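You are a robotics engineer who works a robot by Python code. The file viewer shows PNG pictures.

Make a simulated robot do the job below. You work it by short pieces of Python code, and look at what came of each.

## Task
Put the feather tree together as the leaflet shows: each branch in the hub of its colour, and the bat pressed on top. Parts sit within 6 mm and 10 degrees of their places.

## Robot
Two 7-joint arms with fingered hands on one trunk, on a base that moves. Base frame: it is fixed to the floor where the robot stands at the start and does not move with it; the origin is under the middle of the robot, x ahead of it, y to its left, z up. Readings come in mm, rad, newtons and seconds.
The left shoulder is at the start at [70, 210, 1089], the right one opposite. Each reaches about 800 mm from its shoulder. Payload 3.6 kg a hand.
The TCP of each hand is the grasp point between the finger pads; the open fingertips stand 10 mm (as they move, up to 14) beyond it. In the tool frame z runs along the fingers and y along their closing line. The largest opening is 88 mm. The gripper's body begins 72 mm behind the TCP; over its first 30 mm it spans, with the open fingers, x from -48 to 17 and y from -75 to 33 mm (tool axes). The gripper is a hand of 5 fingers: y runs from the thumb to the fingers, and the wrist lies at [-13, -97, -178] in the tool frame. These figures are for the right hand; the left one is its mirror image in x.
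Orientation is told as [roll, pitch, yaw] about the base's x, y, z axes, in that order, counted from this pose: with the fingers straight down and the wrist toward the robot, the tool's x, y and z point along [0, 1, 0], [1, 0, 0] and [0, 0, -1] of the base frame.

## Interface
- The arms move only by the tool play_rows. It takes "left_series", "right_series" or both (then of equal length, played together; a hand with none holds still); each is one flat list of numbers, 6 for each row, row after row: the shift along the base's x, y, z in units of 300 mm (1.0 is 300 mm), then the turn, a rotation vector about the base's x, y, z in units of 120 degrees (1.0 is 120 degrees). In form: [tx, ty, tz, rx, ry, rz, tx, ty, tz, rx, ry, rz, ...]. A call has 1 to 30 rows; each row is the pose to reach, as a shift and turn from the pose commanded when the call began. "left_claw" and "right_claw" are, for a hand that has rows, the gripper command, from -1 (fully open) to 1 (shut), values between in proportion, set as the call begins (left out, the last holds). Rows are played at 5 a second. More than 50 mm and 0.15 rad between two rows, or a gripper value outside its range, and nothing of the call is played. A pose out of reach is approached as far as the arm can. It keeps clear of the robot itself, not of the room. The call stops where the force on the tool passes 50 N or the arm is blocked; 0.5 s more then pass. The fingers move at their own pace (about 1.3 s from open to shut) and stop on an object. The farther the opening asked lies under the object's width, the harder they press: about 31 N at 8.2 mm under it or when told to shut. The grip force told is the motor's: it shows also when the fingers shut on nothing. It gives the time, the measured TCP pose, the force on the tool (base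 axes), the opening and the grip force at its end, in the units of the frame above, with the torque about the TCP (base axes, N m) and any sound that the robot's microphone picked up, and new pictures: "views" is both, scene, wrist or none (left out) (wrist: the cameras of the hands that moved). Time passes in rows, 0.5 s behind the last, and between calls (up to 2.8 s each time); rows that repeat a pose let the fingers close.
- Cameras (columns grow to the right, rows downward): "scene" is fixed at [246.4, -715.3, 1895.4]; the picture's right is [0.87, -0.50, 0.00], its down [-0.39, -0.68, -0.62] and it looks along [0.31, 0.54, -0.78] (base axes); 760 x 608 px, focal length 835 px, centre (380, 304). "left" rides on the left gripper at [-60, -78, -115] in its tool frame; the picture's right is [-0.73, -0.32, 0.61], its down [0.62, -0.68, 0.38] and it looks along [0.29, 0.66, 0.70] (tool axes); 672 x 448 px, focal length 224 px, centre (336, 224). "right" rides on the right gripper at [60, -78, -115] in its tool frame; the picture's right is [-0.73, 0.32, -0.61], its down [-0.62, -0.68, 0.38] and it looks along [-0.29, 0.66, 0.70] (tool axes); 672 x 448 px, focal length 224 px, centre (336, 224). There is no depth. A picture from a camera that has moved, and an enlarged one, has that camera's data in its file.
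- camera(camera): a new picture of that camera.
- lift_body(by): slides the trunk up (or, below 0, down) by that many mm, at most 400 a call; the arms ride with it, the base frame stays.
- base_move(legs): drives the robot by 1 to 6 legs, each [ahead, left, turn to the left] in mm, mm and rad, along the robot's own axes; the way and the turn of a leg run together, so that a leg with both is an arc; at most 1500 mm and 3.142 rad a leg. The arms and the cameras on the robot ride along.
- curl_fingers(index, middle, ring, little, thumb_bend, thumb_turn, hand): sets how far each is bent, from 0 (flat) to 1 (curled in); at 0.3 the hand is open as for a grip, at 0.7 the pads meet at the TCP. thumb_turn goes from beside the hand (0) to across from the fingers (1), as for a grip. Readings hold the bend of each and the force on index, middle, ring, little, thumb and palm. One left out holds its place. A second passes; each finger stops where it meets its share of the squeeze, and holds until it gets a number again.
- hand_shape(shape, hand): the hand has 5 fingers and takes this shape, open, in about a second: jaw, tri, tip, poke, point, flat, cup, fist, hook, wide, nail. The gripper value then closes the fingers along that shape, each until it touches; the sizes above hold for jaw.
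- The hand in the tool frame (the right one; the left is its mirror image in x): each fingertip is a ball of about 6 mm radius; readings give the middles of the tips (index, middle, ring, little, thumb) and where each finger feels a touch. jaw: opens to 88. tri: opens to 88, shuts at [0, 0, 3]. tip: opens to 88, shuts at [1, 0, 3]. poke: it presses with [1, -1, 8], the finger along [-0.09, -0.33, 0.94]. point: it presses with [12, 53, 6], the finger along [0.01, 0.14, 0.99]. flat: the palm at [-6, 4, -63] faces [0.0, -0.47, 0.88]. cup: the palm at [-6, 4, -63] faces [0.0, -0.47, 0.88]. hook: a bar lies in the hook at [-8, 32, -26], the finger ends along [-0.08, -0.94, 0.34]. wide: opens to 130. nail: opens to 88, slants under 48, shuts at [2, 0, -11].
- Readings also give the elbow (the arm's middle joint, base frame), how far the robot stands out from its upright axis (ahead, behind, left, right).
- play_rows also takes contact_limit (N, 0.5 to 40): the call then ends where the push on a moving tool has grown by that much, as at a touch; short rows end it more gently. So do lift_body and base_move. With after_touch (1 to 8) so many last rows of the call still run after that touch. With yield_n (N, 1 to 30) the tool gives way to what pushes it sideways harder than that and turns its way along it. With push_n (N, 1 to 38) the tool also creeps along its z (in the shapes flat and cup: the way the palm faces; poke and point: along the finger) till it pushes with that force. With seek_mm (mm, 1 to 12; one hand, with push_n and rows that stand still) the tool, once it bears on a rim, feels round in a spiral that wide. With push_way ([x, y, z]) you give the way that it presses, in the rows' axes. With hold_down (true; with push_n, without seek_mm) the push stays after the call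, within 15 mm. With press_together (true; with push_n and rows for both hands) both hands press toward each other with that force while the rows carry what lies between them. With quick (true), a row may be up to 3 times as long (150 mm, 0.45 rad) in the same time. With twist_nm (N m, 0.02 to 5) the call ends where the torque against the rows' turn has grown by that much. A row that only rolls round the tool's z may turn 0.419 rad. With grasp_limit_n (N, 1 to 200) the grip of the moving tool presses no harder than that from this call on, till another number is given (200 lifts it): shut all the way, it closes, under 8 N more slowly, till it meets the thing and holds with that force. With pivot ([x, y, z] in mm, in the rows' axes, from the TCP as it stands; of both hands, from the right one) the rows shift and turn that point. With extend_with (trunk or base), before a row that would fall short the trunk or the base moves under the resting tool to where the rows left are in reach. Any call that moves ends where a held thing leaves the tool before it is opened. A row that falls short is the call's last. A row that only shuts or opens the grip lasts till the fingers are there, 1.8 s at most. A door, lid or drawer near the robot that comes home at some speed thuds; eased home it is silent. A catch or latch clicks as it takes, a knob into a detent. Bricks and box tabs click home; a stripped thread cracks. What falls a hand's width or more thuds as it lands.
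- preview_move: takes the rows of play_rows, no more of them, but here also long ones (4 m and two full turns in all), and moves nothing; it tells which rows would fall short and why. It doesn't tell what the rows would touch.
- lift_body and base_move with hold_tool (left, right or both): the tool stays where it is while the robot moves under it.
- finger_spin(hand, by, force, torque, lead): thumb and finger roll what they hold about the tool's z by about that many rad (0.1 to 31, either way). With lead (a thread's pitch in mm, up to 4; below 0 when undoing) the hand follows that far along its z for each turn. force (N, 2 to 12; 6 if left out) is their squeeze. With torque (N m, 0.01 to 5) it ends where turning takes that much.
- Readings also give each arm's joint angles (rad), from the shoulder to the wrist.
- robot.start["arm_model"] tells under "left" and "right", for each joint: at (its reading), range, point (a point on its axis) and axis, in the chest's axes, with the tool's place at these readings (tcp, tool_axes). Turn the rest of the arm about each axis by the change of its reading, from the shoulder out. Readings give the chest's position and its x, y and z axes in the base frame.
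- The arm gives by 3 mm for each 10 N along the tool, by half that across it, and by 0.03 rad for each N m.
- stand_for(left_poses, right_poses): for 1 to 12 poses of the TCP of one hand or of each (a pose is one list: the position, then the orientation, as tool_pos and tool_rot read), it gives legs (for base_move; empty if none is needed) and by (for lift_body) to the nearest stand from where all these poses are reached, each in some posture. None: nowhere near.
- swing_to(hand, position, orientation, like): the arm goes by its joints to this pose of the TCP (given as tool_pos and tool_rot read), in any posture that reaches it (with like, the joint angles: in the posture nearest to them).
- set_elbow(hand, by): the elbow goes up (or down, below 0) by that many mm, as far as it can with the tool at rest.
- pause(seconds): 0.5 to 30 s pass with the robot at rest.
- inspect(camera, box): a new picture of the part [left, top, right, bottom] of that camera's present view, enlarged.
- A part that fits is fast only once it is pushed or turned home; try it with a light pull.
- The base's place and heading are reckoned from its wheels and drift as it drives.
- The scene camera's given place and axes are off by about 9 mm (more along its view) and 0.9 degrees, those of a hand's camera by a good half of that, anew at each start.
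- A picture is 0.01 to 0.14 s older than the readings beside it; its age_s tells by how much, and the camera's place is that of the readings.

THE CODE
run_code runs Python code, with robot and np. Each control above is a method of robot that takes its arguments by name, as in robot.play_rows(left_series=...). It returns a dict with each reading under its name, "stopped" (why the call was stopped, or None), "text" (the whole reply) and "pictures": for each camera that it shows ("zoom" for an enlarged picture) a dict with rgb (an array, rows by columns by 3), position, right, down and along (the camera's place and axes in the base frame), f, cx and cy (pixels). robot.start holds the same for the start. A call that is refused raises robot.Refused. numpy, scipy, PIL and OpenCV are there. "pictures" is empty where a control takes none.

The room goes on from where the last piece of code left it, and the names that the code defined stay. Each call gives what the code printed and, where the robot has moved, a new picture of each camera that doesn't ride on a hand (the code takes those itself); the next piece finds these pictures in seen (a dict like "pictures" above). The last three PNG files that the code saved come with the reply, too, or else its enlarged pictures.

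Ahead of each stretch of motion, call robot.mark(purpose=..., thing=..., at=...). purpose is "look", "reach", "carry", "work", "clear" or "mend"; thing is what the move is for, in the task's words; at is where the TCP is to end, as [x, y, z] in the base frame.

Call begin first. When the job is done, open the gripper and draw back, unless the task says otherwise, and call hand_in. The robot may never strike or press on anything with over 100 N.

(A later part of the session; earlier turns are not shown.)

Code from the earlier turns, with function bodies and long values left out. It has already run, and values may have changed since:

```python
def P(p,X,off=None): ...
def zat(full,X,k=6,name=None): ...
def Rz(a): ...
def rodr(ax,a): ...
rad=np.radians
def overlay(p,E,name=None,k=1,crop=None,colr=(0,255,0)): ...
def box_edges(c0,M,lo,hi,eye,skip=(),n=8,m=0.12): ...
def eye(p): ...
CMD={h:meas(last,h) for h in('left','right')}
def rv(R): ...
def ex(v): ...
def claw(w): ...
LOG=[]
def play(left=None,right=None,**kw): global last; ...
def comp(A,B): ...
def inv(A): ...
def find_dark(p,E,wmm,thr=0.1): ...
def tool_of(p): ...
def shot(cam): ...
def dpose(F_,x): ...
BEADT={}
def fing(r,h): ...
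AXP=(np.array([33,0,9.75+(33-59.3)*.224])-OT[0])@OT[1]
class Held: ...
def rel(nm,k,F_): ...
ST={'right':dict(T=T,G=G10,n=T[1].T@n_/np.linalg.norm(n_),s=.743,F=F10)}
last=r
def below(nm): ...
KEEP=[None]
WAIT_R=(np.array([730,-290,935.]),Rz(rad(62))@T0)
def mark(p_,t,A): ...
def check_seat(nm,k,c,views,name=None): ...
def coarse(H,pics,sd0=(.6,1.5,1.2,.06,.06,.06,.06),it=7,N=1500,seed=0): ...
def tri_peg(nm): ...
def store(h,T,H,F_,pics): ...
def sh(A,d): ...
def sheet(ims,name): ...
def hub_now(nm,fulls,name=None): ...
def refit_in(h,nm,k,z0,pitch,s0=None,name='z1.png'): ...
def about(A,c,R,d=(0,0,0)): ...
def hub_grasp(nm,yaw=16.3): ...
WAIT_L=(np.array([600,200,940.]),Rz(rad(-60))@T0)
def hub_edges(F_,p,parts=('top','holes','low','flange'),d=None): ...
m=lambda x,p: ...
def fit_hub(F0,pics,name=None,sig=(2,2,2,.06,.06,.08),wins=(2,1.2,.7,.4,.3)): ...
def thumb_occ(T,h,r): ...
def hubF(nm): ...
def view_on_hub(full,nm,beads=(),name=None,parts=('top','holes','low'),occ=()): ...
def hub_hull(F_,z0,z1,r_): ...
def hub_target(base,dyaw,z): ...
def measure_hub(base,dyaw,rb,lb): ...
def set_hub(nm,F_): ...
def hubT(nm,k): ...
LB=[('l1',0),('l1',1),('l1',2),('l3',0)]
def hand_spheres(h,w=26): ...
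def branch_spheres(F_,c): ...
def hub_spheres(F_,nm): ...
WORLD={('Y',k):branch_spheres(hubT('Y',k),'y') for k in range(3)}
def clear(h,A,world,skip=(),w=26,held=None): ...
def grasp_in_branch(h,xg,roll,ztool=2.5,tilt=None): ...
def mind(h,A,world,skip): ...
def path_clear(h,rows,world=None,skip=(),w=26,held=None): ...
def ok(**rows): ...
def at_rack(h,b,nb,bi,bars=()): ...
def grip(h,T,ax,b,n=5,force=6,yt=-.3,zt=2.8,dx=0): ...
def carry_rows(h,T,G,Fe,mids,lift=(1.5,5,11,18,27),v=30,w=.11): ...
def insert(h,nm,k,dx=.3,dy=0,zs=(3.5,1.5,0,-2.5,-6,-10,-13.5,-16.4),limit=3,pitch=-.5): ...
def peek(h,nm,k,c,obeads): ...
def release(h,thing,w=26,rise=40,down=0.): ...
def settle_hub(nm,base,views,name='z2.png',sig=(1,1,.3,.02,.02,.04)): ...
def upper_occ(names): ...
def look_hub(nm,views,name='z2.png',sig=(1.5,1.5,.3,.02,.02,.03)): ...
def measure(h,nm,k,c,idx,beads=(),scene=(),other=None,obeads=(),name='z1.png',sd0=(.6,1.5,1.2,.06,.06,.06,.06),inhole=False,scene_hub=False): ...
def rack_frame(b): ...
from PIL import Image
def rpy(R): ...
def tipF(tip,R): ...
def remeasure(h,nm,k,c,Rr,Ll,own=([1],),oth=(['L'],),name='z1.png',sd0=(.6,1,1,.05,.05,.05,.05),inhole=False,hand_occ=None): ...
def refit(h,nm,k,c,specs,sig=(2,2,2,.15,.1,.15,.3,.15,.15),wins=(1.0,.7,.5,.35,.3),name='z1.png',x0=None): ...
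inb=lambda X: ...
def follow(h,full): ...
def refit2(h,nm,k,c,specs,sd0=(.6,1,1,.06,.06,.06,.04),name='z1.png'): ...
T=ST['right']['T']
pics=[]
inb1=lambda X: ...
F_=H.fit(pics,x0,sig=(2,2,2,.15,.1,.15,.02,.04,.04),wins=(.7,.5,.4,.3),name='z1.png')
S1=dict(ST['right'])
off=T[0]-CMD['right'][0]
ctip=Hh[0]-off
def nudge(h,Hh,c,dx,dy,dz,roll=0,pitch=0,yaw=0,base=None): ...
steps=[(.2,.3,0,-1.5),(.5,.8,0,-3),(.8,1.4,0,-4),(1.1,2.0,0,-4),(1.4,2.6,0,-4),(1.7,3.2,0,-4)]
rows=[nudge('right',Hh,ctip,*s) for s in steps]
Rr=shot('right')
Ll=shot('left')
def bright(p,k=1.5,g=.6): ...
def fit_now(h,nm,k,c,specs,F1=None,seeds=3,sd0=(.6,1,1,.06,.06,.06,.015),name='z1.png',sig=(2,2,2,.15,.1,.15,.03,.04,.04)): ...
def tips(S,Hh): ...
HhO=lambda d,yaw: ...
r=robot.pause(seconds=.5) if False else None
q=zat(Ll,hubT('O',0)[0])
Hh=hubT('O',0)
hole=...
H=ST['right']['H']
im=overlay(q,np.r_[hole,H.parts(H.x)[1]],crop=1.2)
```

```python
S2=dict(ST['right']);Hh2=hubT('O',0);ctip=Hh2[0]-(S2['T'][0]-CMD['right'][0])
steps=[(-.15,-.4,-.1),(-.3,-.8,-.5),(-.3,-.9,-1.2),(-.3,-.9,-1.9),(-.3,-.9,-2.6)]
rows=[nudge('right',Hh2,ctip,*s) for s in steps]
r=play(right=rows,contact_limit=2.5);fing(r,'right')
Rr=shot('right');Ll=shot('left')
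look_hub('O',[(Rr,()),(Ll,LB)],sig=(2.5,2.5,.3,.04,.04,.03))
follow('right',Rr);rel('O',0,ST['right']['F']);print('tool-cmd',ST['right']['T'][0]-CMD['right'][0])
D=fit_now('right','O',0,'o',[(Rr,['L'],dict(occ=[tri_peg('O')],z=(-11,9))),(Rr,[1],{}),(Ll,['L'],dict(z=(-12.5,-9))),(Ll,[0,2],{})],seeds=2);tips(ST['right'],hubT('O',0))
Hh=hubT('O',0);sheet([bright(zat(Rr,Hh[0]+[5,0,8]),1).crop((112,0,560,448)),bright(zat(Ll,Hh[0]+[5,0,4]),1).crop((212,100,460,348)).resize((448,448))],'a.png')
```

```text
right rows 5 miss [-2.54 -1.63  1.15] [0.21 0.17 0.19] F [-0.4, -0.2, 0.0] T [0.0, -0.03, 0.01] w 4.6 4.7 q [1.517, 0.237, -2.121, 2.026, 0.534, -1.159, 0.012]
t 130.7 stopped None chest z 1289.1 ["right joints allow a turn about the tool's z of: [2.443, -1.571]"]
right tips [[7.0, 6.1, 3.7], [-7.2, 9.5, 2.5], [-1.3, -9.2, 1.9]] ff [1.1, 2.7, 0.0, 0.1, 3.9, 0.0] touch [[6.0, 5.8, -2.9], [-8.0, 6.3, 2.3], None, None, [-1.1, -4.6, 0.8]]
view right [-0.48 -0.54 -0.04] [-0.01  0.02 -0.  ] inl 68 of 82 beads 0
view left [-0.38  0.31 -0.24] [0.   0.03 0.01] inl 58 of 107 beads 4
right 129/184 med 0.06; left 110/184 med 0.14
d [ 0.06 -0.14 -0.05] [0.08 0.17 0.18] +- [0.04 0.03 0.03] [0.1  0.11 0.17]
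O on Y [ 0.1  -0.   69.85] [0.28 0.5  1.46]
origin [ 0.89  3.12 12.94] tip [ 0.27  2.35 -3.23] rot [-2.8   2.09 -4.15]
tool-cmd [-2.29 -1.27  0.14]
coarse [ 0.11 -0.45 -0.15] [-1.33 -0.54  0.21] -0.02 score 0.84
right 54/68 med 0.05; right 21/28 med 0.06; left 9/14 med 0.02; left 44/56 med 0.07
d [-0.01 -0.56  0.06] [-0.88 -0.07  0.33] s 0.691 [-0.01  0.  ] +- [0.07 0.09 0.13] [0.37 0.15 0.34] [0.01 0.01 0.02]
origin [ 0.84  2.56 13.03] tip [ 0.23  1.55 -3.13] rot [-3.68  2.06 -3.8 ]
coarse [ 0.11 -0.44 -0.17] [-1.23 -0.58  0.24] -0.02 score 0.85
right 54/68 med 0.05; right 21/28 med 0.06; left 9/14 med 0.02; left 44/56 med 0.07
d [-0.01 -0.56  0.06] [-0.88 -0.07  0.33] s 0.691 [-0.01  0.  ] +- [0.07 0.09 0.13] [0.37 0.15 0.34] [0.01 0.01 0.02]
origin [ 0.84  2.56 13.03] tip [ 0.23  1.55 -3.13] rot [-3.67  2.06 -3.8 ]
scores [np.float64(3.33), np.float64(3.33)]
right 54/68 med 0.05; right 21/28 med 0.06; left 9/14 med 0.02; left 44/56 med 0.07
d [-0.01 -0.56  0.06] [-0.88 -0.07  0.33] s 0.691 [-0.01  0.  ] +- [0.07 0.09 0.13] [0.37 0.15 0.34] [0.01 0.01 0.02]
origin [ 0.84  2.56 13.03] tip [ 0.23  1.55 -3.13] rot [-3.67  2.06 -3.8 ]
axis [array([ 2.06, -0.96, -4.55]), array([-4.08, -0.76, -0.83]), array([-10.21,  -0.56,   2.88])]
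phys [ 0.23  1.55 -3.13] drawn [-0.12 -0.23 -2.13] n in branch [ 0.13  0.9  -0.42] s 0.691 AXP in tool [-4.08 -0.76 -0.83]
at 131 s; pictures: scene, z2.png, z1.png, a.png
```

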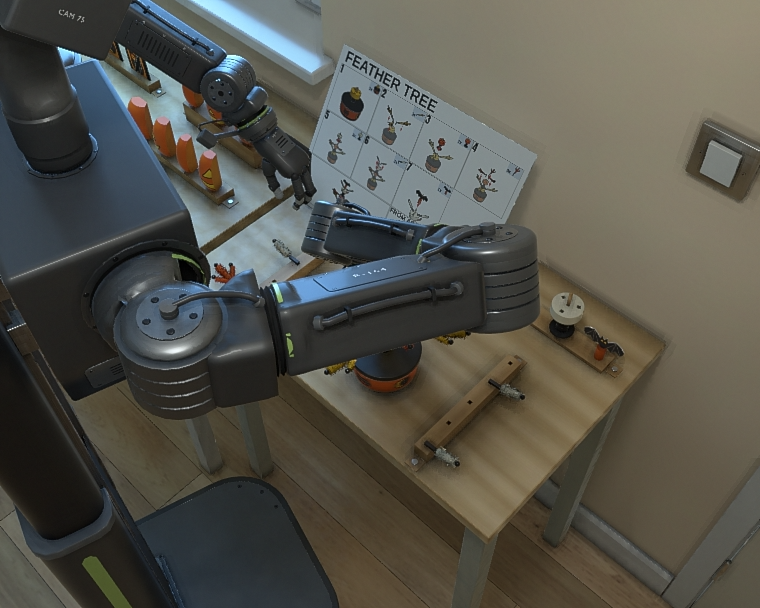

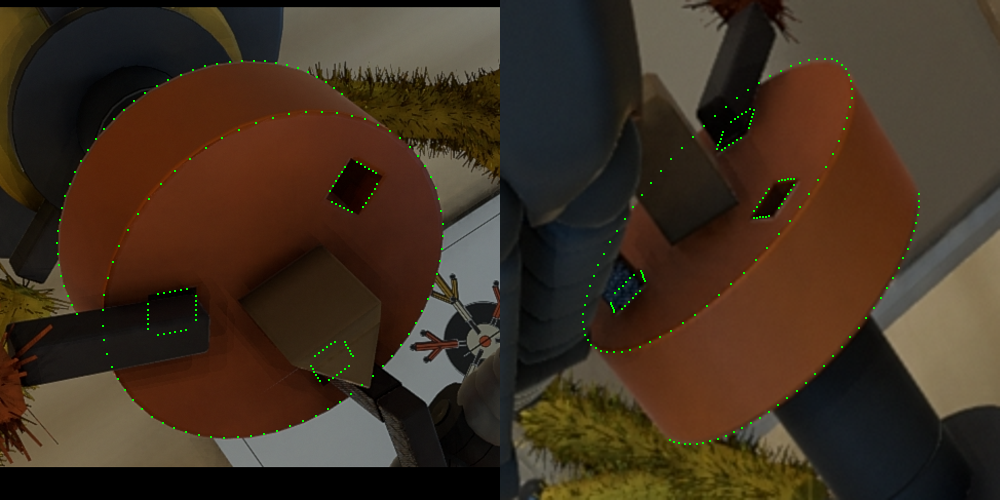

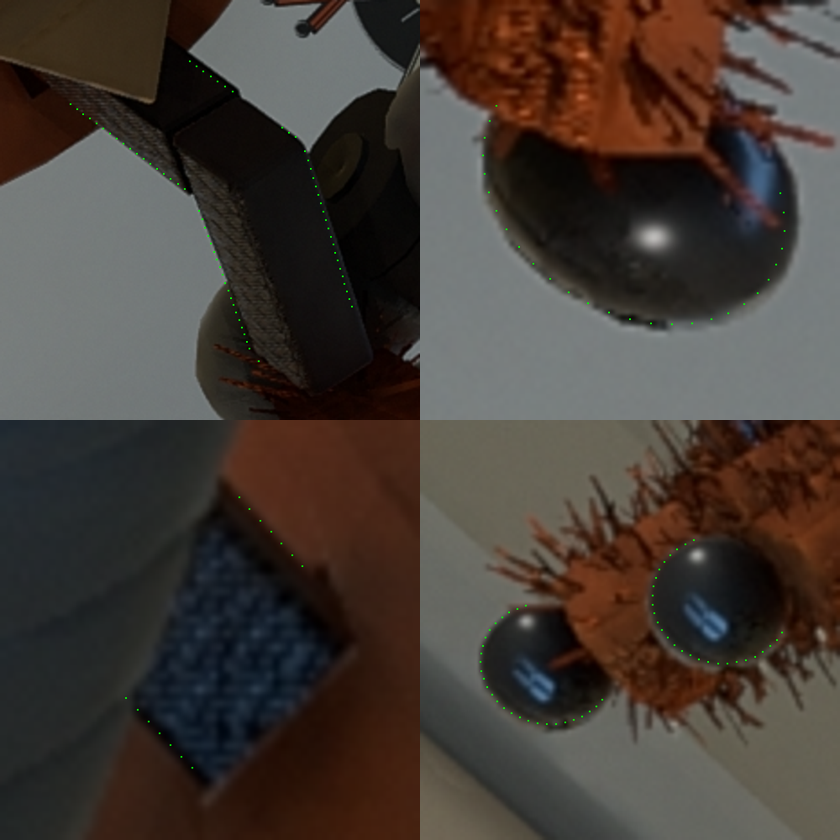

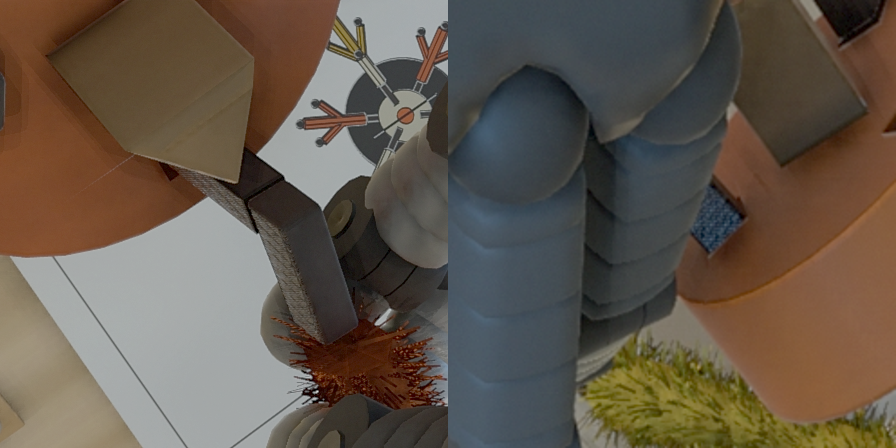

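```python
S3=dict(ST['right']);Hh3=hubT('O',0);ctip=Hh3[0]-(S3['T'][0]-CMD['right'][0])
steps=[(0,-.1,-.8,1.5,-1.2,1),(.1,-.2,-2.2,2.6,-2.2,2),(.1,-.2,-4.5,2.8,-2.5,2.2),(.1,-.2,-7,2.8,-2.5,2.2),(.1,-.2,-9.5,2.8,-2.5,2.2),(.1,-.2,-11.5,2.8,-2.5,2.2),(.1,-.2,-13.2,2.8,-2.5,2.2)]
rows=[nudge('right',Hh3,ctip,*s) for s in steps]
mark('carry','orange branch',rows[-1])
r=play(right=rows,contact_limit=3);fing(r,'right')
Rr=shot('right');Ll=shot('left')
look_hub('O',[(Rr,()),(Ll,LB)],sig=(2.5,2.5,.3,.04,.04,.03))
follow('right',Rr);rel('O',0,ST['right']['F']);print('tool-cmd',ST['right']['T'][0]-CMD['right'][0])
Hh=hubT('O',0);bright(zat(Rr,Hh[0]+[15,0,5])).save('a.png');bright(zat(Ll,Hh[0]+[25,0,8])).save('b.png')
```

```text
right rows 7 miss [-1.32 -0.95  1.9 ] [0.19 0.32 0.1 ] F [0.5, -1.1, 1.2] T [-0.02, -0.01, 0.01] w 5.3 6.6 q [1.473, 0.279, -2.136, 2.033, 0.408, -1.107, 0.038]
t 133.1 stopped stopped in row 7 (right hand): the force on the tool changed by as much as was asked; the commanded pose now lies on the row's line, as far along as the tool got chest z 1289.1 ["right joints allow a turn about the tool's z of: [2.443, -1.745]", "stopped in row 7 (right hand): the force on the tool changed by as much as was asked; the commanded pose now lies on the row's line, as far along as the tool got"]
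right tips [[7.1, 4.7, 2.3], [-7.4, 9.5, 3.4], [-1.3, -9.2, 1.9]] ff [1.7, 3.1, 0.0, 0.0, 4.8, 0.0] touch [[5.9, 3.2, -3.2], [-8.1, 5.7, 2.5], None, None, [-1.1, -6.6, 0.3]]
view right [-0.72 -0.43 -0.53] [-0.    0.02  0.  ] inl 69 of 85 beads 0
view left [-0.41  0.27 -0.21] [0.01 0.03 0.01] inl 61 of 106 beads 4
right 136/184 med 0.06; left 96/184 med 0.15
d [0.72 2.04 0.33] [-1.99  0.36 -0.84] +- [0.04 0.03 0.03] [0.1  0.12 0.17]
O on Y [ 0.77  2.05 70.19] [-1.72  0.84  0.63]
origin [0.19 0.1  0.29] tip [  0.36   0.45 -15.9 ] rot [ 1.25 -0.59 -0.93]
tool-cmd [-0.38 -0.03 -1.29]
at 133 s; pictures: scene, z2.png, a.png, b.png
```

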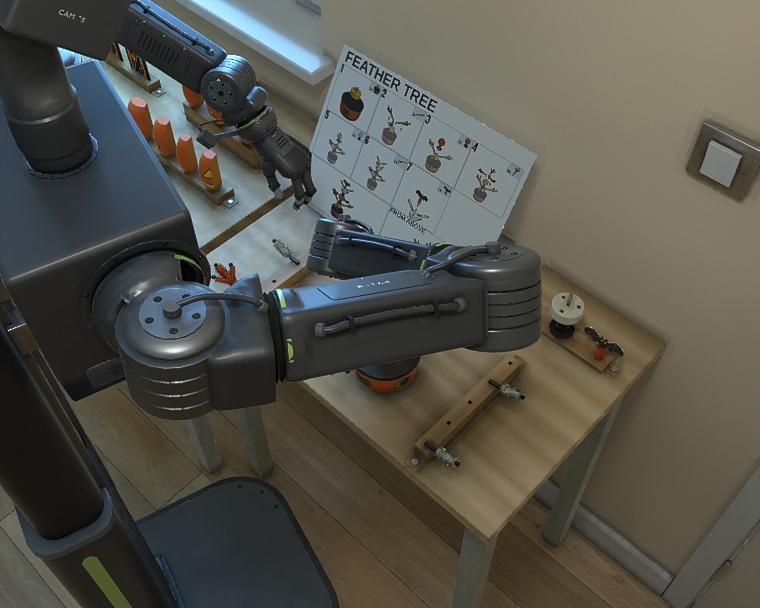

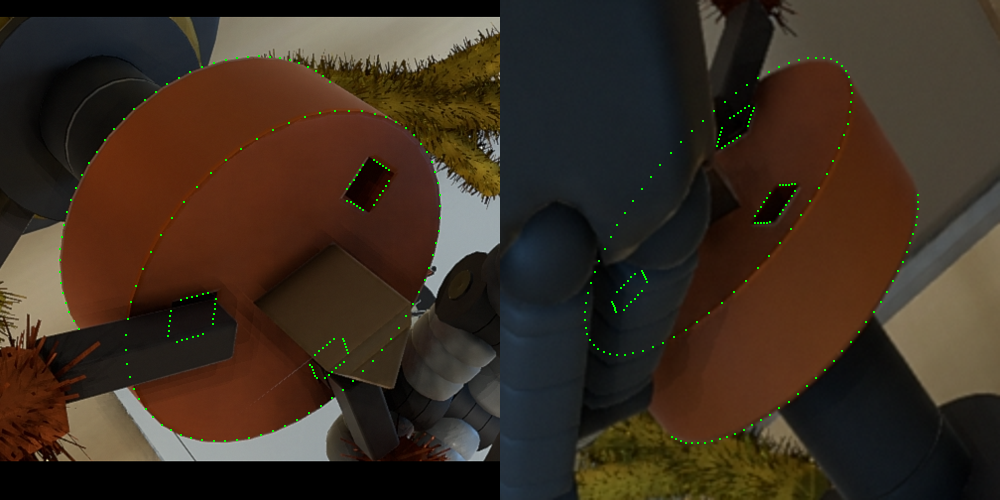

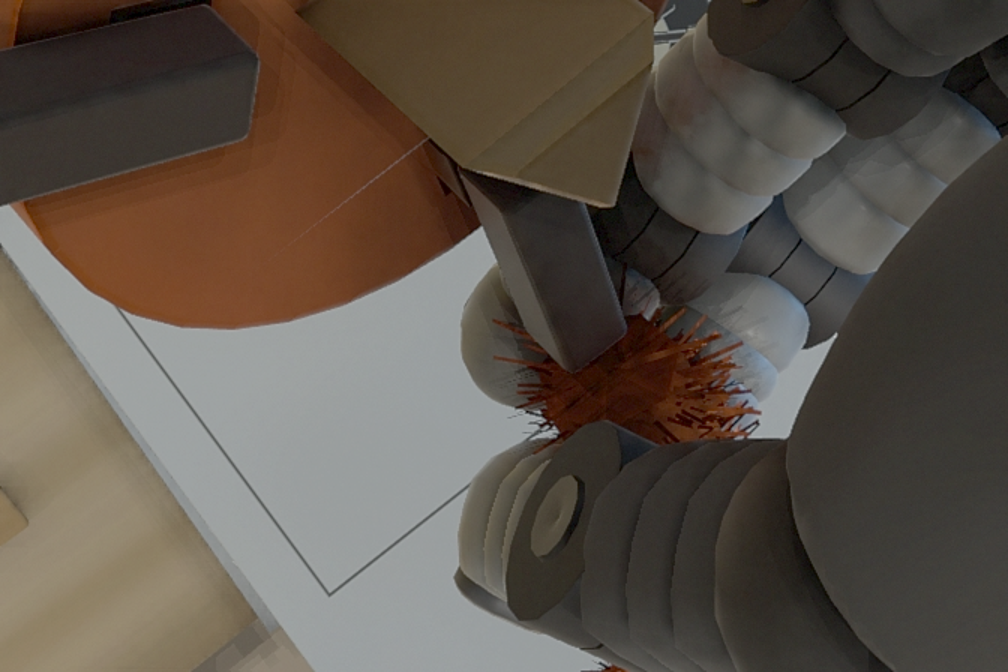

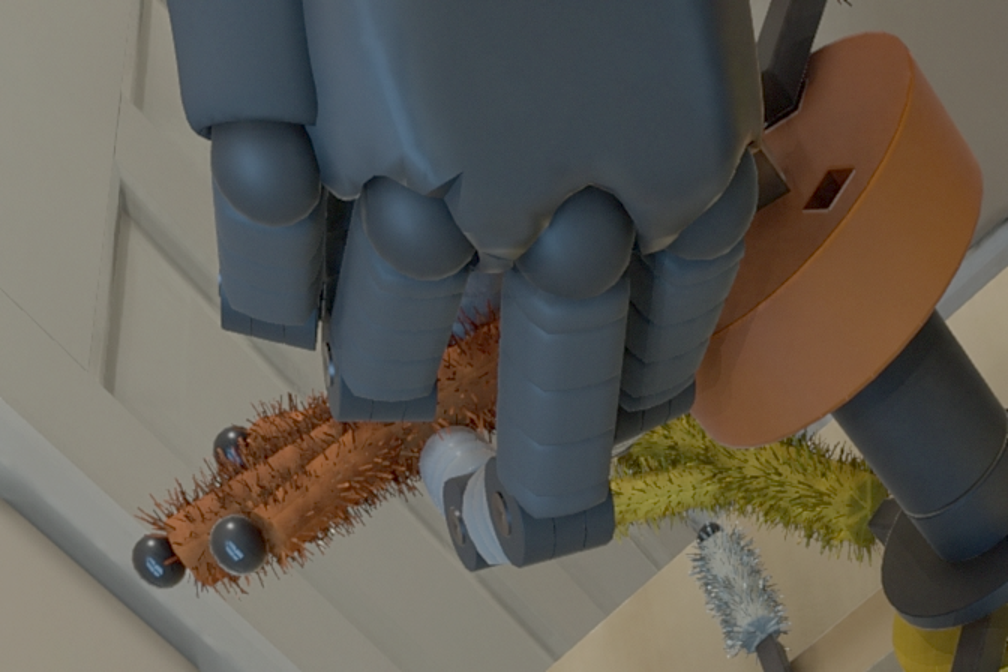

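```python
KEEP[0]=below('O')
D=fit_now('right','O',0,'o',[(Rr,['bar'],dict(occ=[tri_peg('O')])),(Rr,[1],{}),(Ll,[0,2],{})],seeds=2);tips(ST['right'],hubT('O',0));KEEP[0]=None
S4=dict(ST['right'])
WORLD['O',0]=branch_spheres(hubT('O',0),'o')
c0=CMD['right'];print(rpy(c0[1]),'y axis',c0[1][:,1],'z axis',c0[1][:,2])
print(WAIT_R[0],rpy(WAIT_R[1]),WAIT_L[0],rpy(WAIT_L[1]))
for d in ([0,0,1],-c0[1][:,2],np.array([0,0,1])-c0[1][:,1]*c0[1][2,1]):
    d=np.array(d,float);d/=np.linalg.norm(d);print(d,[clear('right',sh(c0,d*s),WORLD,w=26) for s in (0,4,8,14,22,35)])
```

```text
coarse [-0.04 -1.59  2.66] [-6.28  2.68 -2.88] 0.03 score 0.75
right 17/36 med 0.17; right 23/28 med 0.04; left 37/56 med 0.13
d [-0.24 -1.22  4.23] [-4.4   3.02 -1.29] s 0.764 [0.04 0.04] +- [0.28 0.16 0.38] [0.63 0.28 0.45] [0.02 0.02 0.03]
origin [-0.11 -1.2   4.5 ] tip [ -0.83  -2.07 -11.67] rot [-3.11  2.49 -2.21]
coarse [-0.09 -1.57  2.73] [-6.11  2.73 -2.71] 0.04 score 0.76
right 16/36 med 0.18; right 24/28 med 0.04; left 38/56 med 0.13
d [-0.26 -1.21  4.25] [-4.31  3.03 -1.24] s 0.766 [0.04 0.04] +- [0.28 0.16 0.37] [0.62 0.27 0.44] [0.02 0.02 0.03]
origin [-0.14 -1.2   4.52] tip [ -0.86  -2.04 -11.64] rot [-3.03  2.49 -2.16]
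scores [np.float64(2.18), np.float64(2.15)]
right 17/36 med 0.16; right 23/28 med 0.04; left 37/56 med 0.13
d [-0.22 -1.21  4.23] [-4.43  3.04 -1.32] s 0.763 [0.04 0.04] +- [0.28 0.16 0.37] [0.64 0.28 0.45] [0.02 0.02 0.03]
origin [-0.09 -1.19  4.5 ] tip [ -0.82  -2.07 -11.66] rot [-3.15  2.51 -2.24]
axis [array([ 0.45, -3.5 , -5.43]), array([-5.49, -3.13, -1.44]), array([-11.44,  -2.76,   2.56])]
phys [ -0.82  -2.07 -11.66] drawn [ -0.92  -2.54 -11.48] n in branch [ 0.17  0.94 -0.3 ] s 0.763 AXP in tool [-5.49 -3.13 -1.44]
[-48.53  33.    97.35] y axis [-0.11  0.83 -0.54] z axis [ 0.79 -0.26 -0.56]
[ 730. -290.  935.] [ 0.  0. 62.] [600. 200. 940.] [  0.   0. -60.]
[0. 0. 1.] [(4.2, ('O', 0), 1), (2.0, ('O', 0), 1), (-0.1, ('O', 0), 1), (-2.4, ('O', 0), 0), (-1.6, ('O', 0), 0), (7.2, ('O', 0), 0)]
[-0.79  0.26  0.56] [(4.2, ('O', 0), 1), (4.5, ('O', 0), 1), (5.0, ('O', 0), 0), (5.7, ('O', 0), 0), (9.3, ('O', 0), 0), (14.5, 'O', 0)]
[-0.07  0.54  0.84] [(4.2, ('O', 0), 1), (3.5, ('O', 0), 1), (3.0, ('O', 0), 1), (4.2, ('O', 0), 1), (7.5, ('O', 0), 1), (15.6, ('O', 0), 0)]
at 133 s; pictures: z1.png
```

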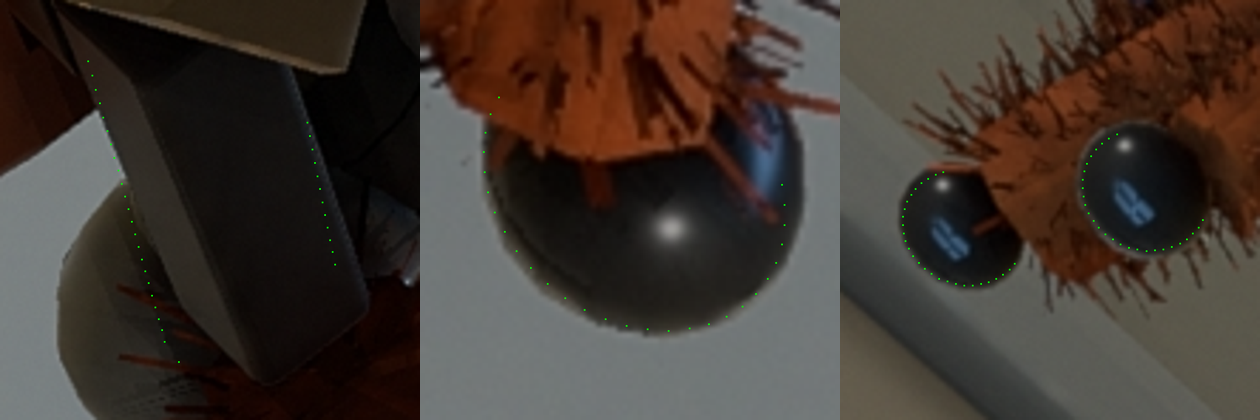

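```python
Hh=hubT('O',0);T=tool_of(Rr);out=[]
for nz in (-.45,-.2,0.):
  for z0 in (1.,3.5):
    F1=comp(Hh,(np.array([.1,0,z0]),rodr([0,1,0],rad(1.5))));n0=F1[1]@np.array([-nz*.224,np.sqrt(1-nz**2),nz]);H=Held(F1,'o',n0/np.linalg.norm(n0),.75);pics=[]
    for f_,u,kw in [(Rr,['bar'],dict(occ=[tri_peg('O')])),(Rr,[1],{}),(Rr,[0],{}),(Ll,[0,2],{})]:
        q=zat(f_,F1[0]+F1[1]@([12,0,3] if u[0] in('L','bar') else BEADT['o'][u].mean(0)));q['use']=list(u);q.update(kw);pics.append(q)
    x0=coarse(H,pics,(.4,.8,1.5,.04,.04,.05,.06),it=8,N=1500);F_=H.fit(pics,x0,sig=(.5,.7,2,.05,.05,.08,.1,.1,.2),wins=(.9,.6,.4,.3));rel('O',0,F_);sc_=0
    for q in pics:
        E=H.prep(H.x,q)(H.x);i,f,n,sc=find_dark(q,E,.35);sc_+=(np.abs(((P(q,E[i,0])-f)*n).sum(1)/sc)<.25).sum()/len(E)
    out.append((sc_,H,pics));print('==',nz,z0,round(sc_,2))
sc_,H,pics=max(out,key=lambda t:t[0]);F_=H.fit(pics,H.x,sig=(.5,.7,2,.05,.05,.08,.1,.1,.2),wins=(.4,.3),name='z1.png');rel('O',0,F_);store('right',T,H,F_,pics);tips(ST['right'],Hh)
q=pics[0];hole=Hh[0]+np.array([[a,b,0] for a in(-3.2,3.2) for b in np.linspace(-3.2,3.2,9)]+[[b,a,0] for a in(-3.2,3.2) for b in np.linspace(-3.2,3.2,9)])@Hh[1].T
im=overlay(q,np.r_[hole,np.concatenate(H.parts(H.x))],crop=1.2);Image.fromarray((255*(np.asarray(im)/255.)**.5).astype('uint8')).resize((900,900)).save('a.png')
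```

```text
coarse [-0.94  0.65  2.97] [ 1.78 -1.51 -1.73] 0.15 score 0.75
right 15/26 med 0.13; right 23/28 med 0.05; right 9/28 med 0.31; left 53/56 med 0.03
d [-0.74  0.63  2.71] [ 2.66 -0.39  0.68] s 0.894 [0.33 0.2 ] +- [0.26 0.12 0.33] [0.37 0.29 0.23] [0.01 0.05 0.07]
origin [-0.57  0.63  3.73] tip [ -0.89   1.38 -12.45] rot [2.67 1.11 0.64]
== -0.45 1.0 2.8
coarse [-1.07  0.61  0.99] [ 1.91 -0.83 -1.51] 0.16 score 0.75
right 16/31 med 0.18; right 27/28 med 0.04; right 10/28 med 0.32; left 30/56 med 0.18
d [-1.43  1.47  1.24] [ 1.54 -0.17 -1.45] s 0.909 [-0.01 -0.02] +- [0.15 0.15 0.33] [0.4  0.23 0.26] [0.01 0.06 0.08]
origin [-1.3   1.47  4.78] tip [ -1.67   1.91 -11.41] rot [ 1.53  1.33 -1.47]
== -0.45 3.5 2.58
coarse [-1.07  0.86  2.97] [ 2.96 -1.42 -1.47] 0.19 score 0.76
right 24/27 med 0.11; right 22/28 med 0.11; right 12/28 med 0.25; left 43/56 med 0.05
d [-0.82  0.7   2.32] [ 3.96 -1.02  0.73] s 0.899 [0.27 0.21] +- [0.24 0.12 0.35] [0.5  0.3  0.21] [0.01 0.06 0.09]
origin [-0.66  0.7   3.34] tip [ -0.8    1.82 -12.82] rot [3.96 0.48 0.68]
== -0.2 1.0 3.07
coarse [-0.66  0.12  0.83] [ 1.48 -0.47 -2.66] 0.13 score 0.73
right 9/33 med 0.29; right 27/28 med 0.05; right 11/28 med 0.27; left 35/56 med 0.14
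d [-1.08  1.76  2.06] [ 0.56  0.3  -3.24] s 0.878 [-0.11 -0.2 ] +- [0.12 0.16 0.31] [0.51 0.23 0.25] [0.01 0.04 0.07]
origin [-0.93  1.76  5.59] tip [ -1.43   1.92 -10.6 ] rot [ 0.51  1.8  -3.24]
== -0.2 3.5 2.57
coarse [-0.8   0.73  2.26] [ 3.53 -2.   -1.6 ] 0.16 score 0.73
right 17/27 med 0.14; right 21/28 med 0.09; right 10/28 med 0.22; left 34/56 med 0.07
d [-0.67  1.24  1.79] [ 3.09 -1.24 -0.66] s 0.885 [0.2  0.03] +- [0.22 0.18 0.37] [0.54 0.32 0.34] [0.   0.06 0.09]
origin [-0.52  1.24  2.81] tip [ -0.59   2.11 -13.37] rot [ 3.08  0.26 -0.7 ]
== 0.0 1.0 2.64
coarse [-0.65 -0.06  0.93] [ 2.72 -0.19 -2.24] 0.13 score 0.73
right 13/32 med 0.20; right 25/28 med 0.05; right 11/28 med 0.28; left 39/56 med 0.13
d [-0.92  1.75  1.76] [ 1.29  0.32 -3.45] s 0.871 [-0.12 -0.2 ] +- [0.11 0.16 0.31] [0.59 0.23 0.25] [0.   0.04 0.08]
origin [-0.77  1.75  5.28] tip [ -1.27   2.11 -10.91] rot [ 1.24  1.82 -3.47]
== 0.0 3.5 2.61
right 24/28 med 0.12; right 22/28 med 0.12; right 11/28 med 0.26; left 43/56 med 0.05
d [-0.81  0.69  2.32] [ 3.93 -1.01  0.72] s 0.898 [0.27 0.2 ] +- [0.24 0.12 0.35] [0.5  0.3  0.21] [0.01 0.06 0.09]
origin [-0.65  0.69  3.34] tip [ -0.79   1.81 -12.82] rot [3.94 0.49 0.67]
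axis [array([ 0.66, -1.62, -6.91]), array([-5.45, -1.25, -3.16]), array([-11.55,  -0.88,   0.6 ])]
phys [ -0.79   1.81 -12.82] drawn [ -0.54   2.6  -12.83] n in branch [ 0.31  0.95 -0.07] s 0.898 AXP in tool [-5.45 -1.25 -3.16]
at 133 s; pictures: z1.png, a.png
```

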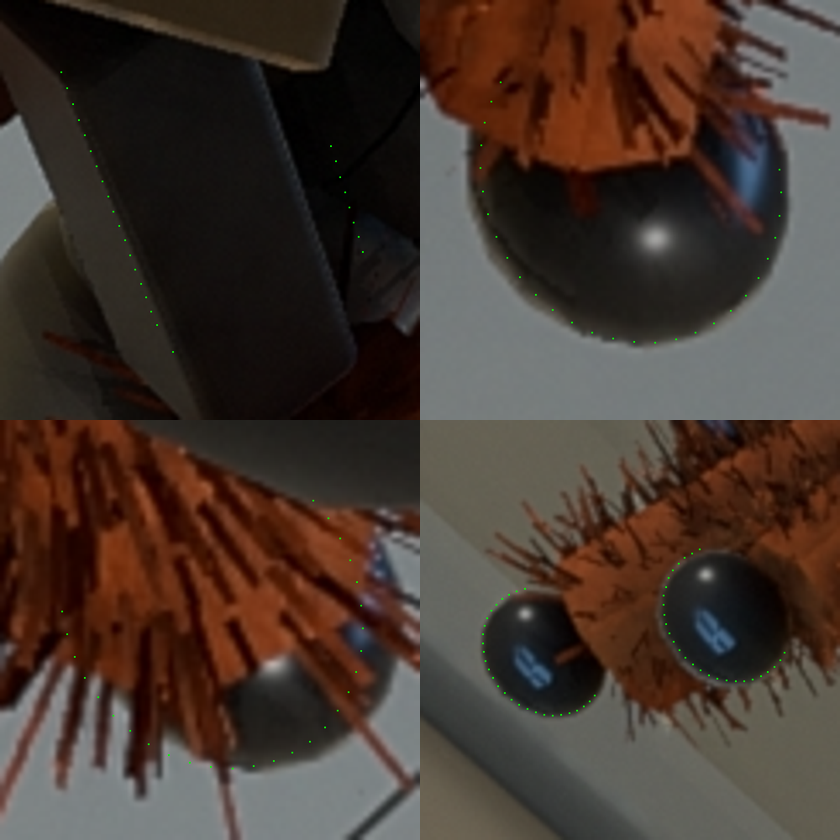

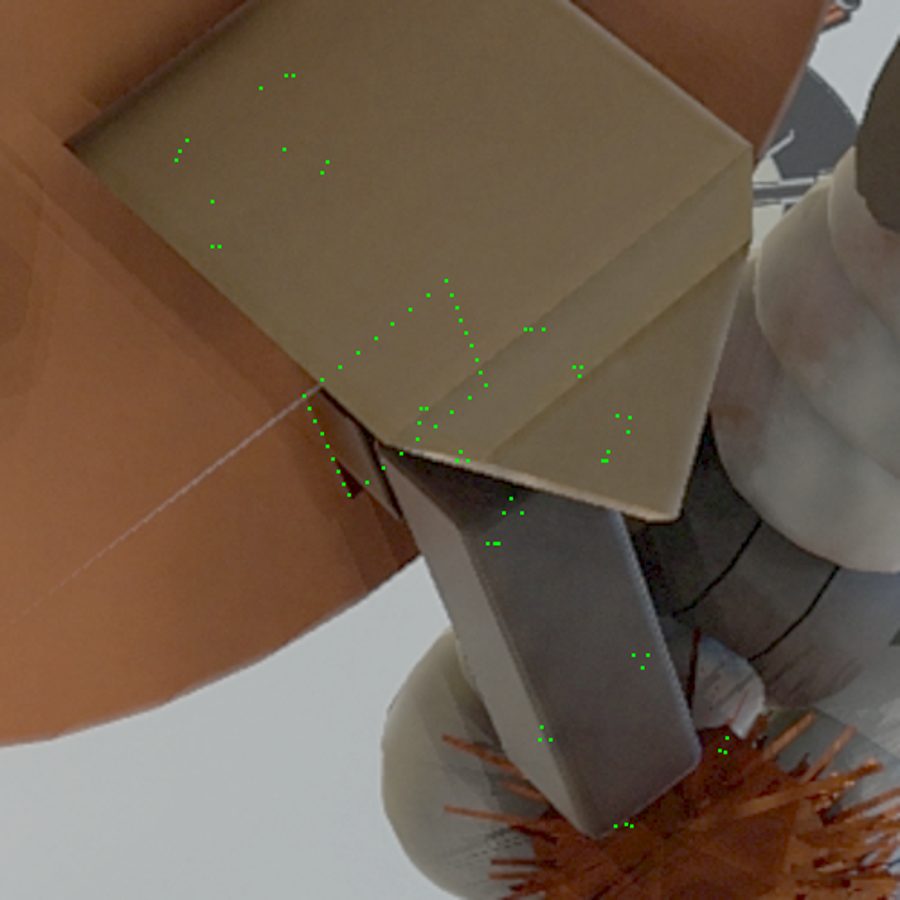

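```python
Hh4=hubT('O',0);ctip=Hh4[0]-(T[0]-CMD['right'][0])
steps=[(-.3,-.8,0,.3,-.6),(-.6,-1.6,-.5,.6,-1.3),(-.6,-1.7,-1.4,.6,-1.8),(-.6,-1.7,-2.3,.6,-2)]
rows=[nudge('right',Hh4,ctip,*s) for s in steps]
r=play(right=rows,contact_limit=4);fing(r,'right')
Rr=shot('right');Ll=shot('left')
look_hub('O',[(Rr,()),(Ll,LB)],sig=(2.5,2.5,.3,.04,.04,.03))
Hh=hubT('O',0);q=zat(Rr,Hh[0]+[10,0,4])
im=overlay(q,box_edges(Hh[0],Hh[1],[-2.93,-2.93,0],[20,2.93,5.85],eye(q),m=0),crop=2);Image.fromarray((255*(np.asarray(im)/255.)**.5).astype('uint8')).resize((900,900)).save('a.png')
```

```text
right rows 4 miss [ 0.33 -1.3   0.2 ] [-0.27 -0.04  0.03] F [0.8, 0.5, 1.2] T [0.01, 0.01, 0.01] w 3.4 4.4 q [1.456, 0.295, -2.145, 2.047, 0.344, -1.119, 0.059]
t 134.6 stopped None chest z 1289.1 ["right joints allow a turn about the tool's z of: [2.443, -1.745]"]
right tips [[6.9, 4.9, 2.6], [-8.0, 8.9, 3.0], [0.0, -8.9, 3.6]] ff [0.9, 2.1, 0.0, 0.0, 3.3, 0.0] touch [[5.3, 3.7, -2.9], [-8.4, 6.5, 1.9], None, None, [0.2, -6.9, 0.2]]
view right [-0.28 -0.31 -0.06] [-0.    0.01 -0.  ] inl 79 of 90 beads 0
view left [-0.39  0.26 -0.25] [0.01 0.03 0.01] inl 66 of 107 beads 4
right 127/184 med 0.08; left 91/184 med 0.17
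d [-0.55 -0.5  -0.13] [ 0.6  -0.61  0.71] +- [0.04 0.03 0.03] [0.11 0.12 0.19]
O on Y [ 0.23  1.54 70.09] [-1.11  0.24  1.35]
at 135 s; pictures: scene, z2.png, a.png
```

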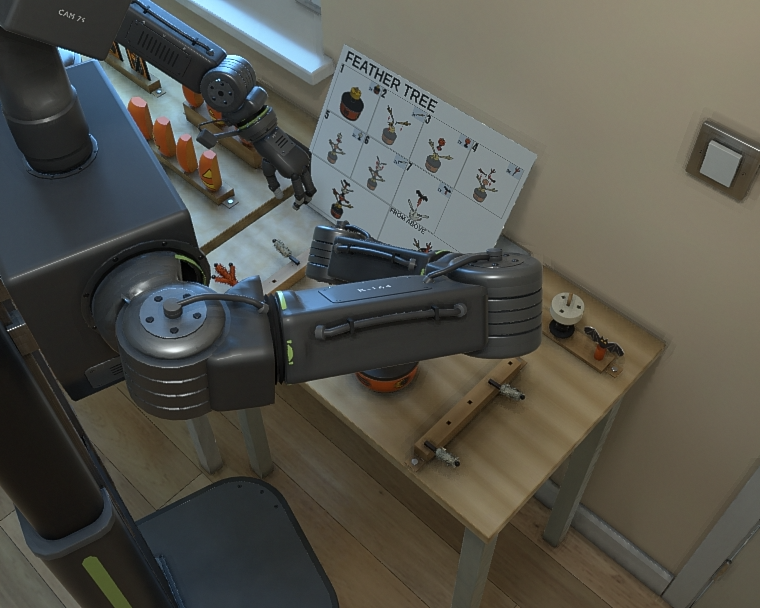

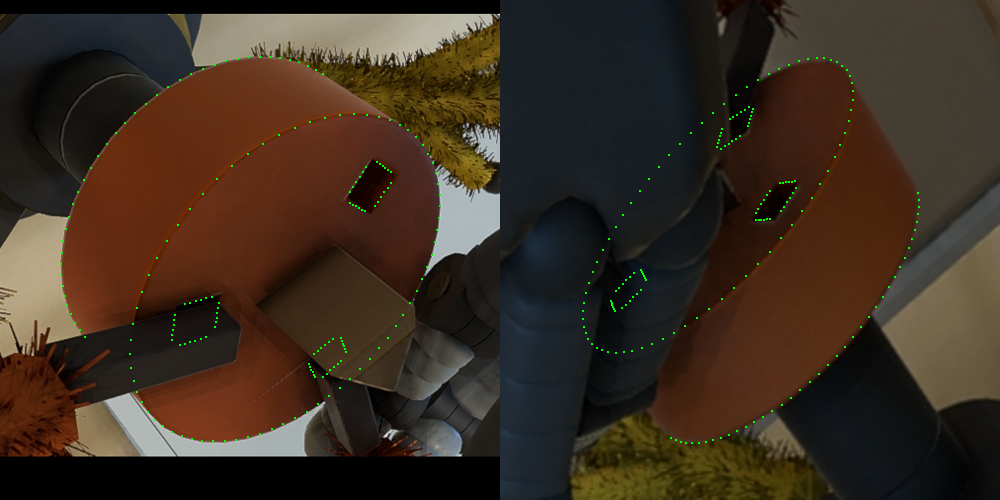

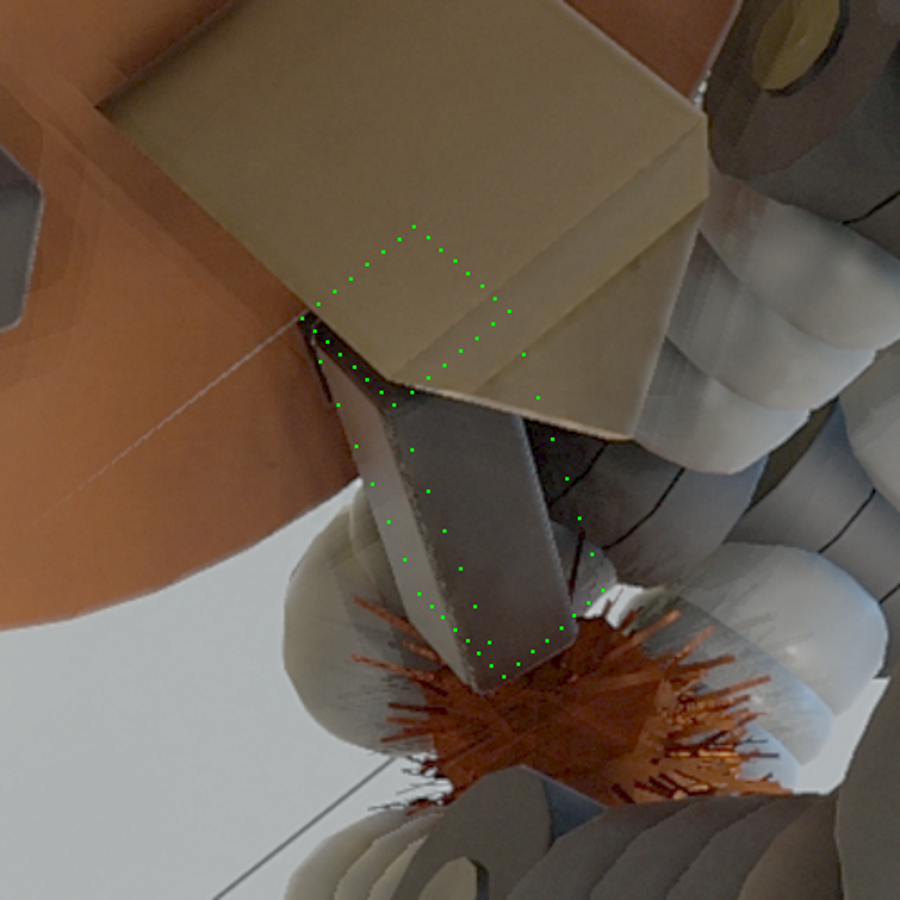

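```python
Hh5=hubT('O',0);T5=tool_of(Rr);r5=last
CAL=[zat(Rr,Hh5[0]+Hh5[1]@[10,0,3]),zat(Rr,Hh5[0]+Hh5[1]@[72,-10,20]),zat(Ll,Hh5[0]+Hh5[1]@[72,0,20])]
WORLD['O',0]=branch_spheres(hubT('O',0),'o')
c0=CMD['right'];d=np.array([0,0,1])-c0[1][:,1]*c0[1][2,1];d=d/np.linalg.norm(d)-c0[1][:,2]*.8;d/=np.linalg.norm(d)
rows=[c0,c0,sh(c0,d*5),sh(c0,d*14),sh(c0,d*27+[0,0,2]),sh(c0,d*36+[0,0,8])]
print(d,[clear('right',A,WORLD,w=25) for A in rows]);ok(right=rows)
mark('clear','orange branch',rows[-1])
r=play(right=rows,right_claw=claw(25));fing(r,'right')
Rr=shot('right');Ll=shot('left')
look_hub('O',[(Rr,()),(Ll,LB)],sig=(2.5,2.5,.3,.04,.04,.03))
D=check_seat('O',0,'o',[(Rr,[['bar'],[1]]),(Ll,[['bar'],[0,2]])],'z1.png')
sheet([bright(q,1) for q in CAL],'a.png')
```

```text
[-0.43  0.45  0.78] [(3.0, ('O', 0), 1), (3.0, ('O', 0), 1), (3.0, ('O', 0), 1), (4.6, ('O', 0), 0), (11.5, ('O', 0), 0), (21.6, ('O', 0), 0)]
every row is in reach
right rows 6 miss [-0.36 -0.65  0.46] [-0.23  0.11  0.05] F [-0.1, 0.9, 0.5] T [0.0, -0.02, 0.01] w 26.1 0.1 q [1.51, 0.264, -2.079, 2.129, 0.44, -1.211, 0.054]
t 137.3 stopped None chest z 1289.1 ["right joints allow a turn about the tool's z of: [2.443, -1.745]"]
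right tips [[8.0, 18.7, 2.5], [-7.2, 18.3, 2.8], [0.4, -18.6, 1.4]] ff [0.0, 0.0, 0.1, 0.0, 0.0, 0.0] touch None
view right [-0.39 -0.11 -0.1 ] [0.   0.02 0.  ] inl 70 of 92 beads 0
view left [-0.38  0.3  -0.25] [0.01 0.03 0.01] inl 60 of 107 beads 4
right 126/184 med 0.05; left 106/184 med 0.14
d [-0.11 -1.65 -0.22] [1.31 0.17 0.23] +- [0.03 0.03 0.04] [0.1  0.11 0.18]
O on Y [ 0.16 -0.11 69.9 ] [0.19 0.43 1.58]
coarse [-0.08 -0.88  0.39] [ 1.43 -0.57 -0.  ] -0.0 score 0.78
right 38/44 med 0.01; right 14/28 med 0.21; left 48/93 med 0.11; left 55/56 med 0.05
d [-0.46 -0.25  0.55] [ 1.72 -0.23  0.  ] s 1.0 [ 0. -0.] +- [0.06 0.04 0.04] [0.19 0.05 0.09] [0. 0. 0.]
origin [-0.25 -0.25  0.56] tip [ -0.47   0.23 -15.63] rot [ 1.72  0.77 -0.01]
at 137 s; pictures: scene, z2.png, z1.png
```

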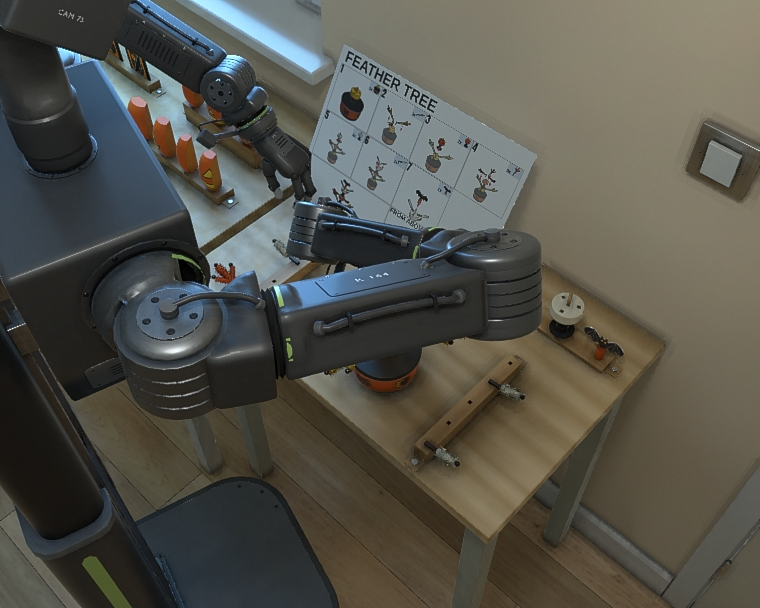

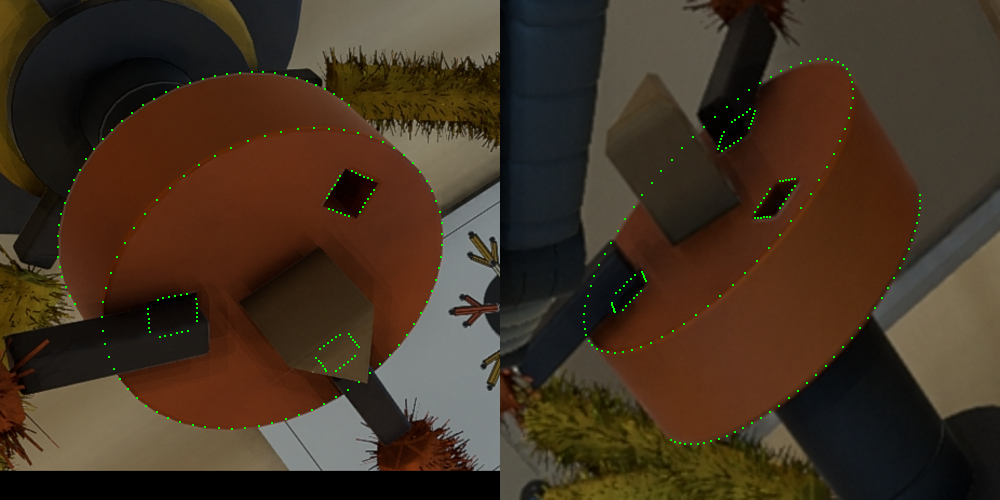

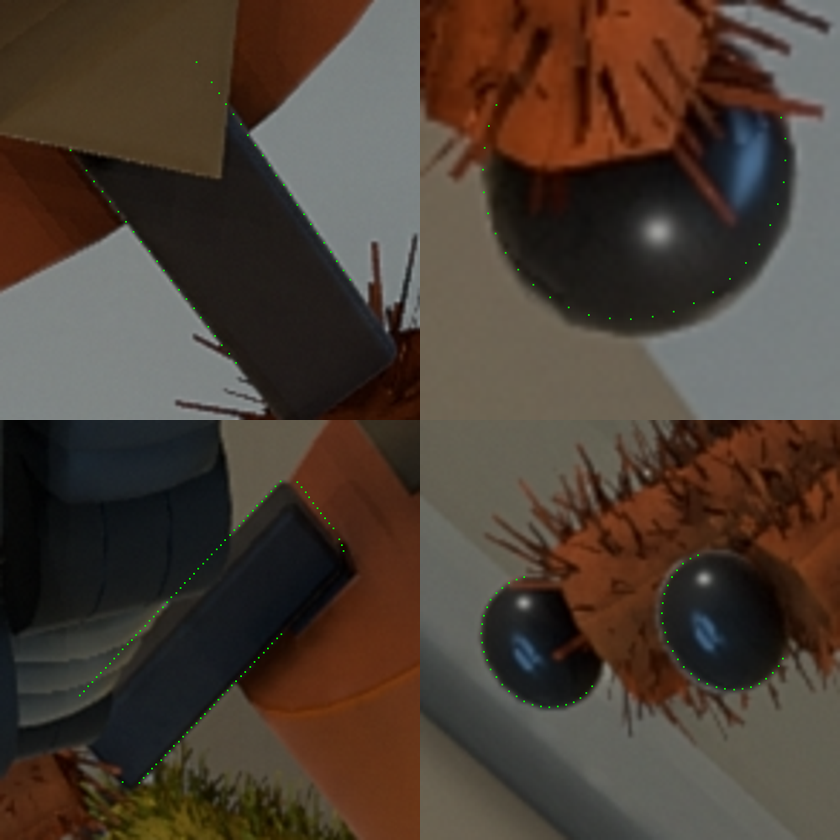

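```python
H=S3['H'];pics=S3['pics'];xs=H.x.copy()
def score(H,pics,w=.35):
    o=[]
    for q in pics:
        E=H.prep(H.x,q)(H.x);i,f,n,sc=find_dark(q,E,w);e=((P(q,E[i,0])-f)*n).sum(1)/sc;o.append((int((np.abs(e)<.2).sum()),round(float(np.sqrt(np.mean(np.minimum(e**2,.09)))),3)))
    return o
print(score(H,pics))
def show(H,Hh,T):
    F_,m,mi=H.maps(H.x);t=F_[0]+F_[1]@[0,0,-16.2];n=H.n0+H.x[7]*H.e1+H.x[8]*H.e2;n/=np.linalg.norm(n);D=comp(inv(Hh),F_)
    print('phys',(t-Hh[0])@Hh[1],'drawn',(m(t)-Hh[0])@Hh[1],'rot',np.degrees(rv(D[1])),'n branch',n@F_[1],'n tool',n@T[1],'s',round(H.s0+H.x[6],3))
for ty in (1.0,.3,0):
    ex_=lambda x:np.array([((dpose(H.F0,x)[0]+dpose(H.F0,x)[1]@[0,0,-16.2]-Hh3[0])@Hh3[1][:,1]-ty)/.02])
    H.fit(pics,H.x,sig=(3,3,3,.3,.2,.2,.2,.3,.3),wins=(.5,.4,.3),extra=ex_,name='z1.png');show(H,Hh3,S3['T']);print(score(H,pics))
H.x=xs
```

```text
[(54, 0.132), (21, 0.146), (9, 0.144), (44, 0.145)]
right 54/68 med 0.05; right 24/28 med 0.10; left 7/13 med 0.11; left 33/56 med 0.11
d [ 0.02 -1.06  0.26] [-1.1   0.38  1.18] s 0.679 [ 0.03 -0.01] +- [0.09 0.12 0.14] [0.42 0.13 0.5 ] [0.01 0.01 0.02]
phys [ 0.1   1.   -2.89] drawn [-0.24 -0.35 -2.11] rot [-3.86  2.54 -2.96] n branch [ 0.18  0.89 -0.42] n tool [-0.09  0.99 -0.08] s 0.679
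[(54, 0.133), (24, 0.134), (7, 0.21), (33, 0.195)]
right 54/68 med 0.06; right 17/28 med 0.16; left 7/14 med 0.18; left 29/56 med 0.13
d [ 0.4  -1.51  0.14] [-1.89  0.7   1.83] s 0.662 [ 0.08 -0.01] +- [0.08 0.11 0.14] [0.38 0.12 0.49] [0.01 0.01 0.02]
phys [ 0.34  0.3  -2.99] drawn [ 0.1  -0.48 -2.52] rot [-4.62  2.9  -2.31] n branch [ 0.24  0.88 -0.41] n tool [-0.12  0.99 -0.05] s 0.662
[(54, 0.133), (17, 0.197), (7, 0.216), (28, 0.21)]
right 49/69 med 0.11; right 20/28 med 0.12; left 7/14 med 0.14; left 26/56 med 0.20
d [ 0.49 -1.57  0.05] [-2.71  0.85  1.86] s 0.651 [ 0.1  -0.06] +- [0.08 0.11 0.16] [0.4  0.13 0.53] [0.01 0.02 0.03]
phys [ 0.37  0.01 -3.05] drawn [ 0.11 -0.77 -2.54] rot [-5.44  3.08 -2.26] n branch [ 0.26  0.86 -0.44] n tool [-0.1   0.99  0.  ] s 0.651
[(47, 0.165), (19, 0.166), (7, 0.211), (26, 0.219)]
at 137 s; pictures: z1.png
```

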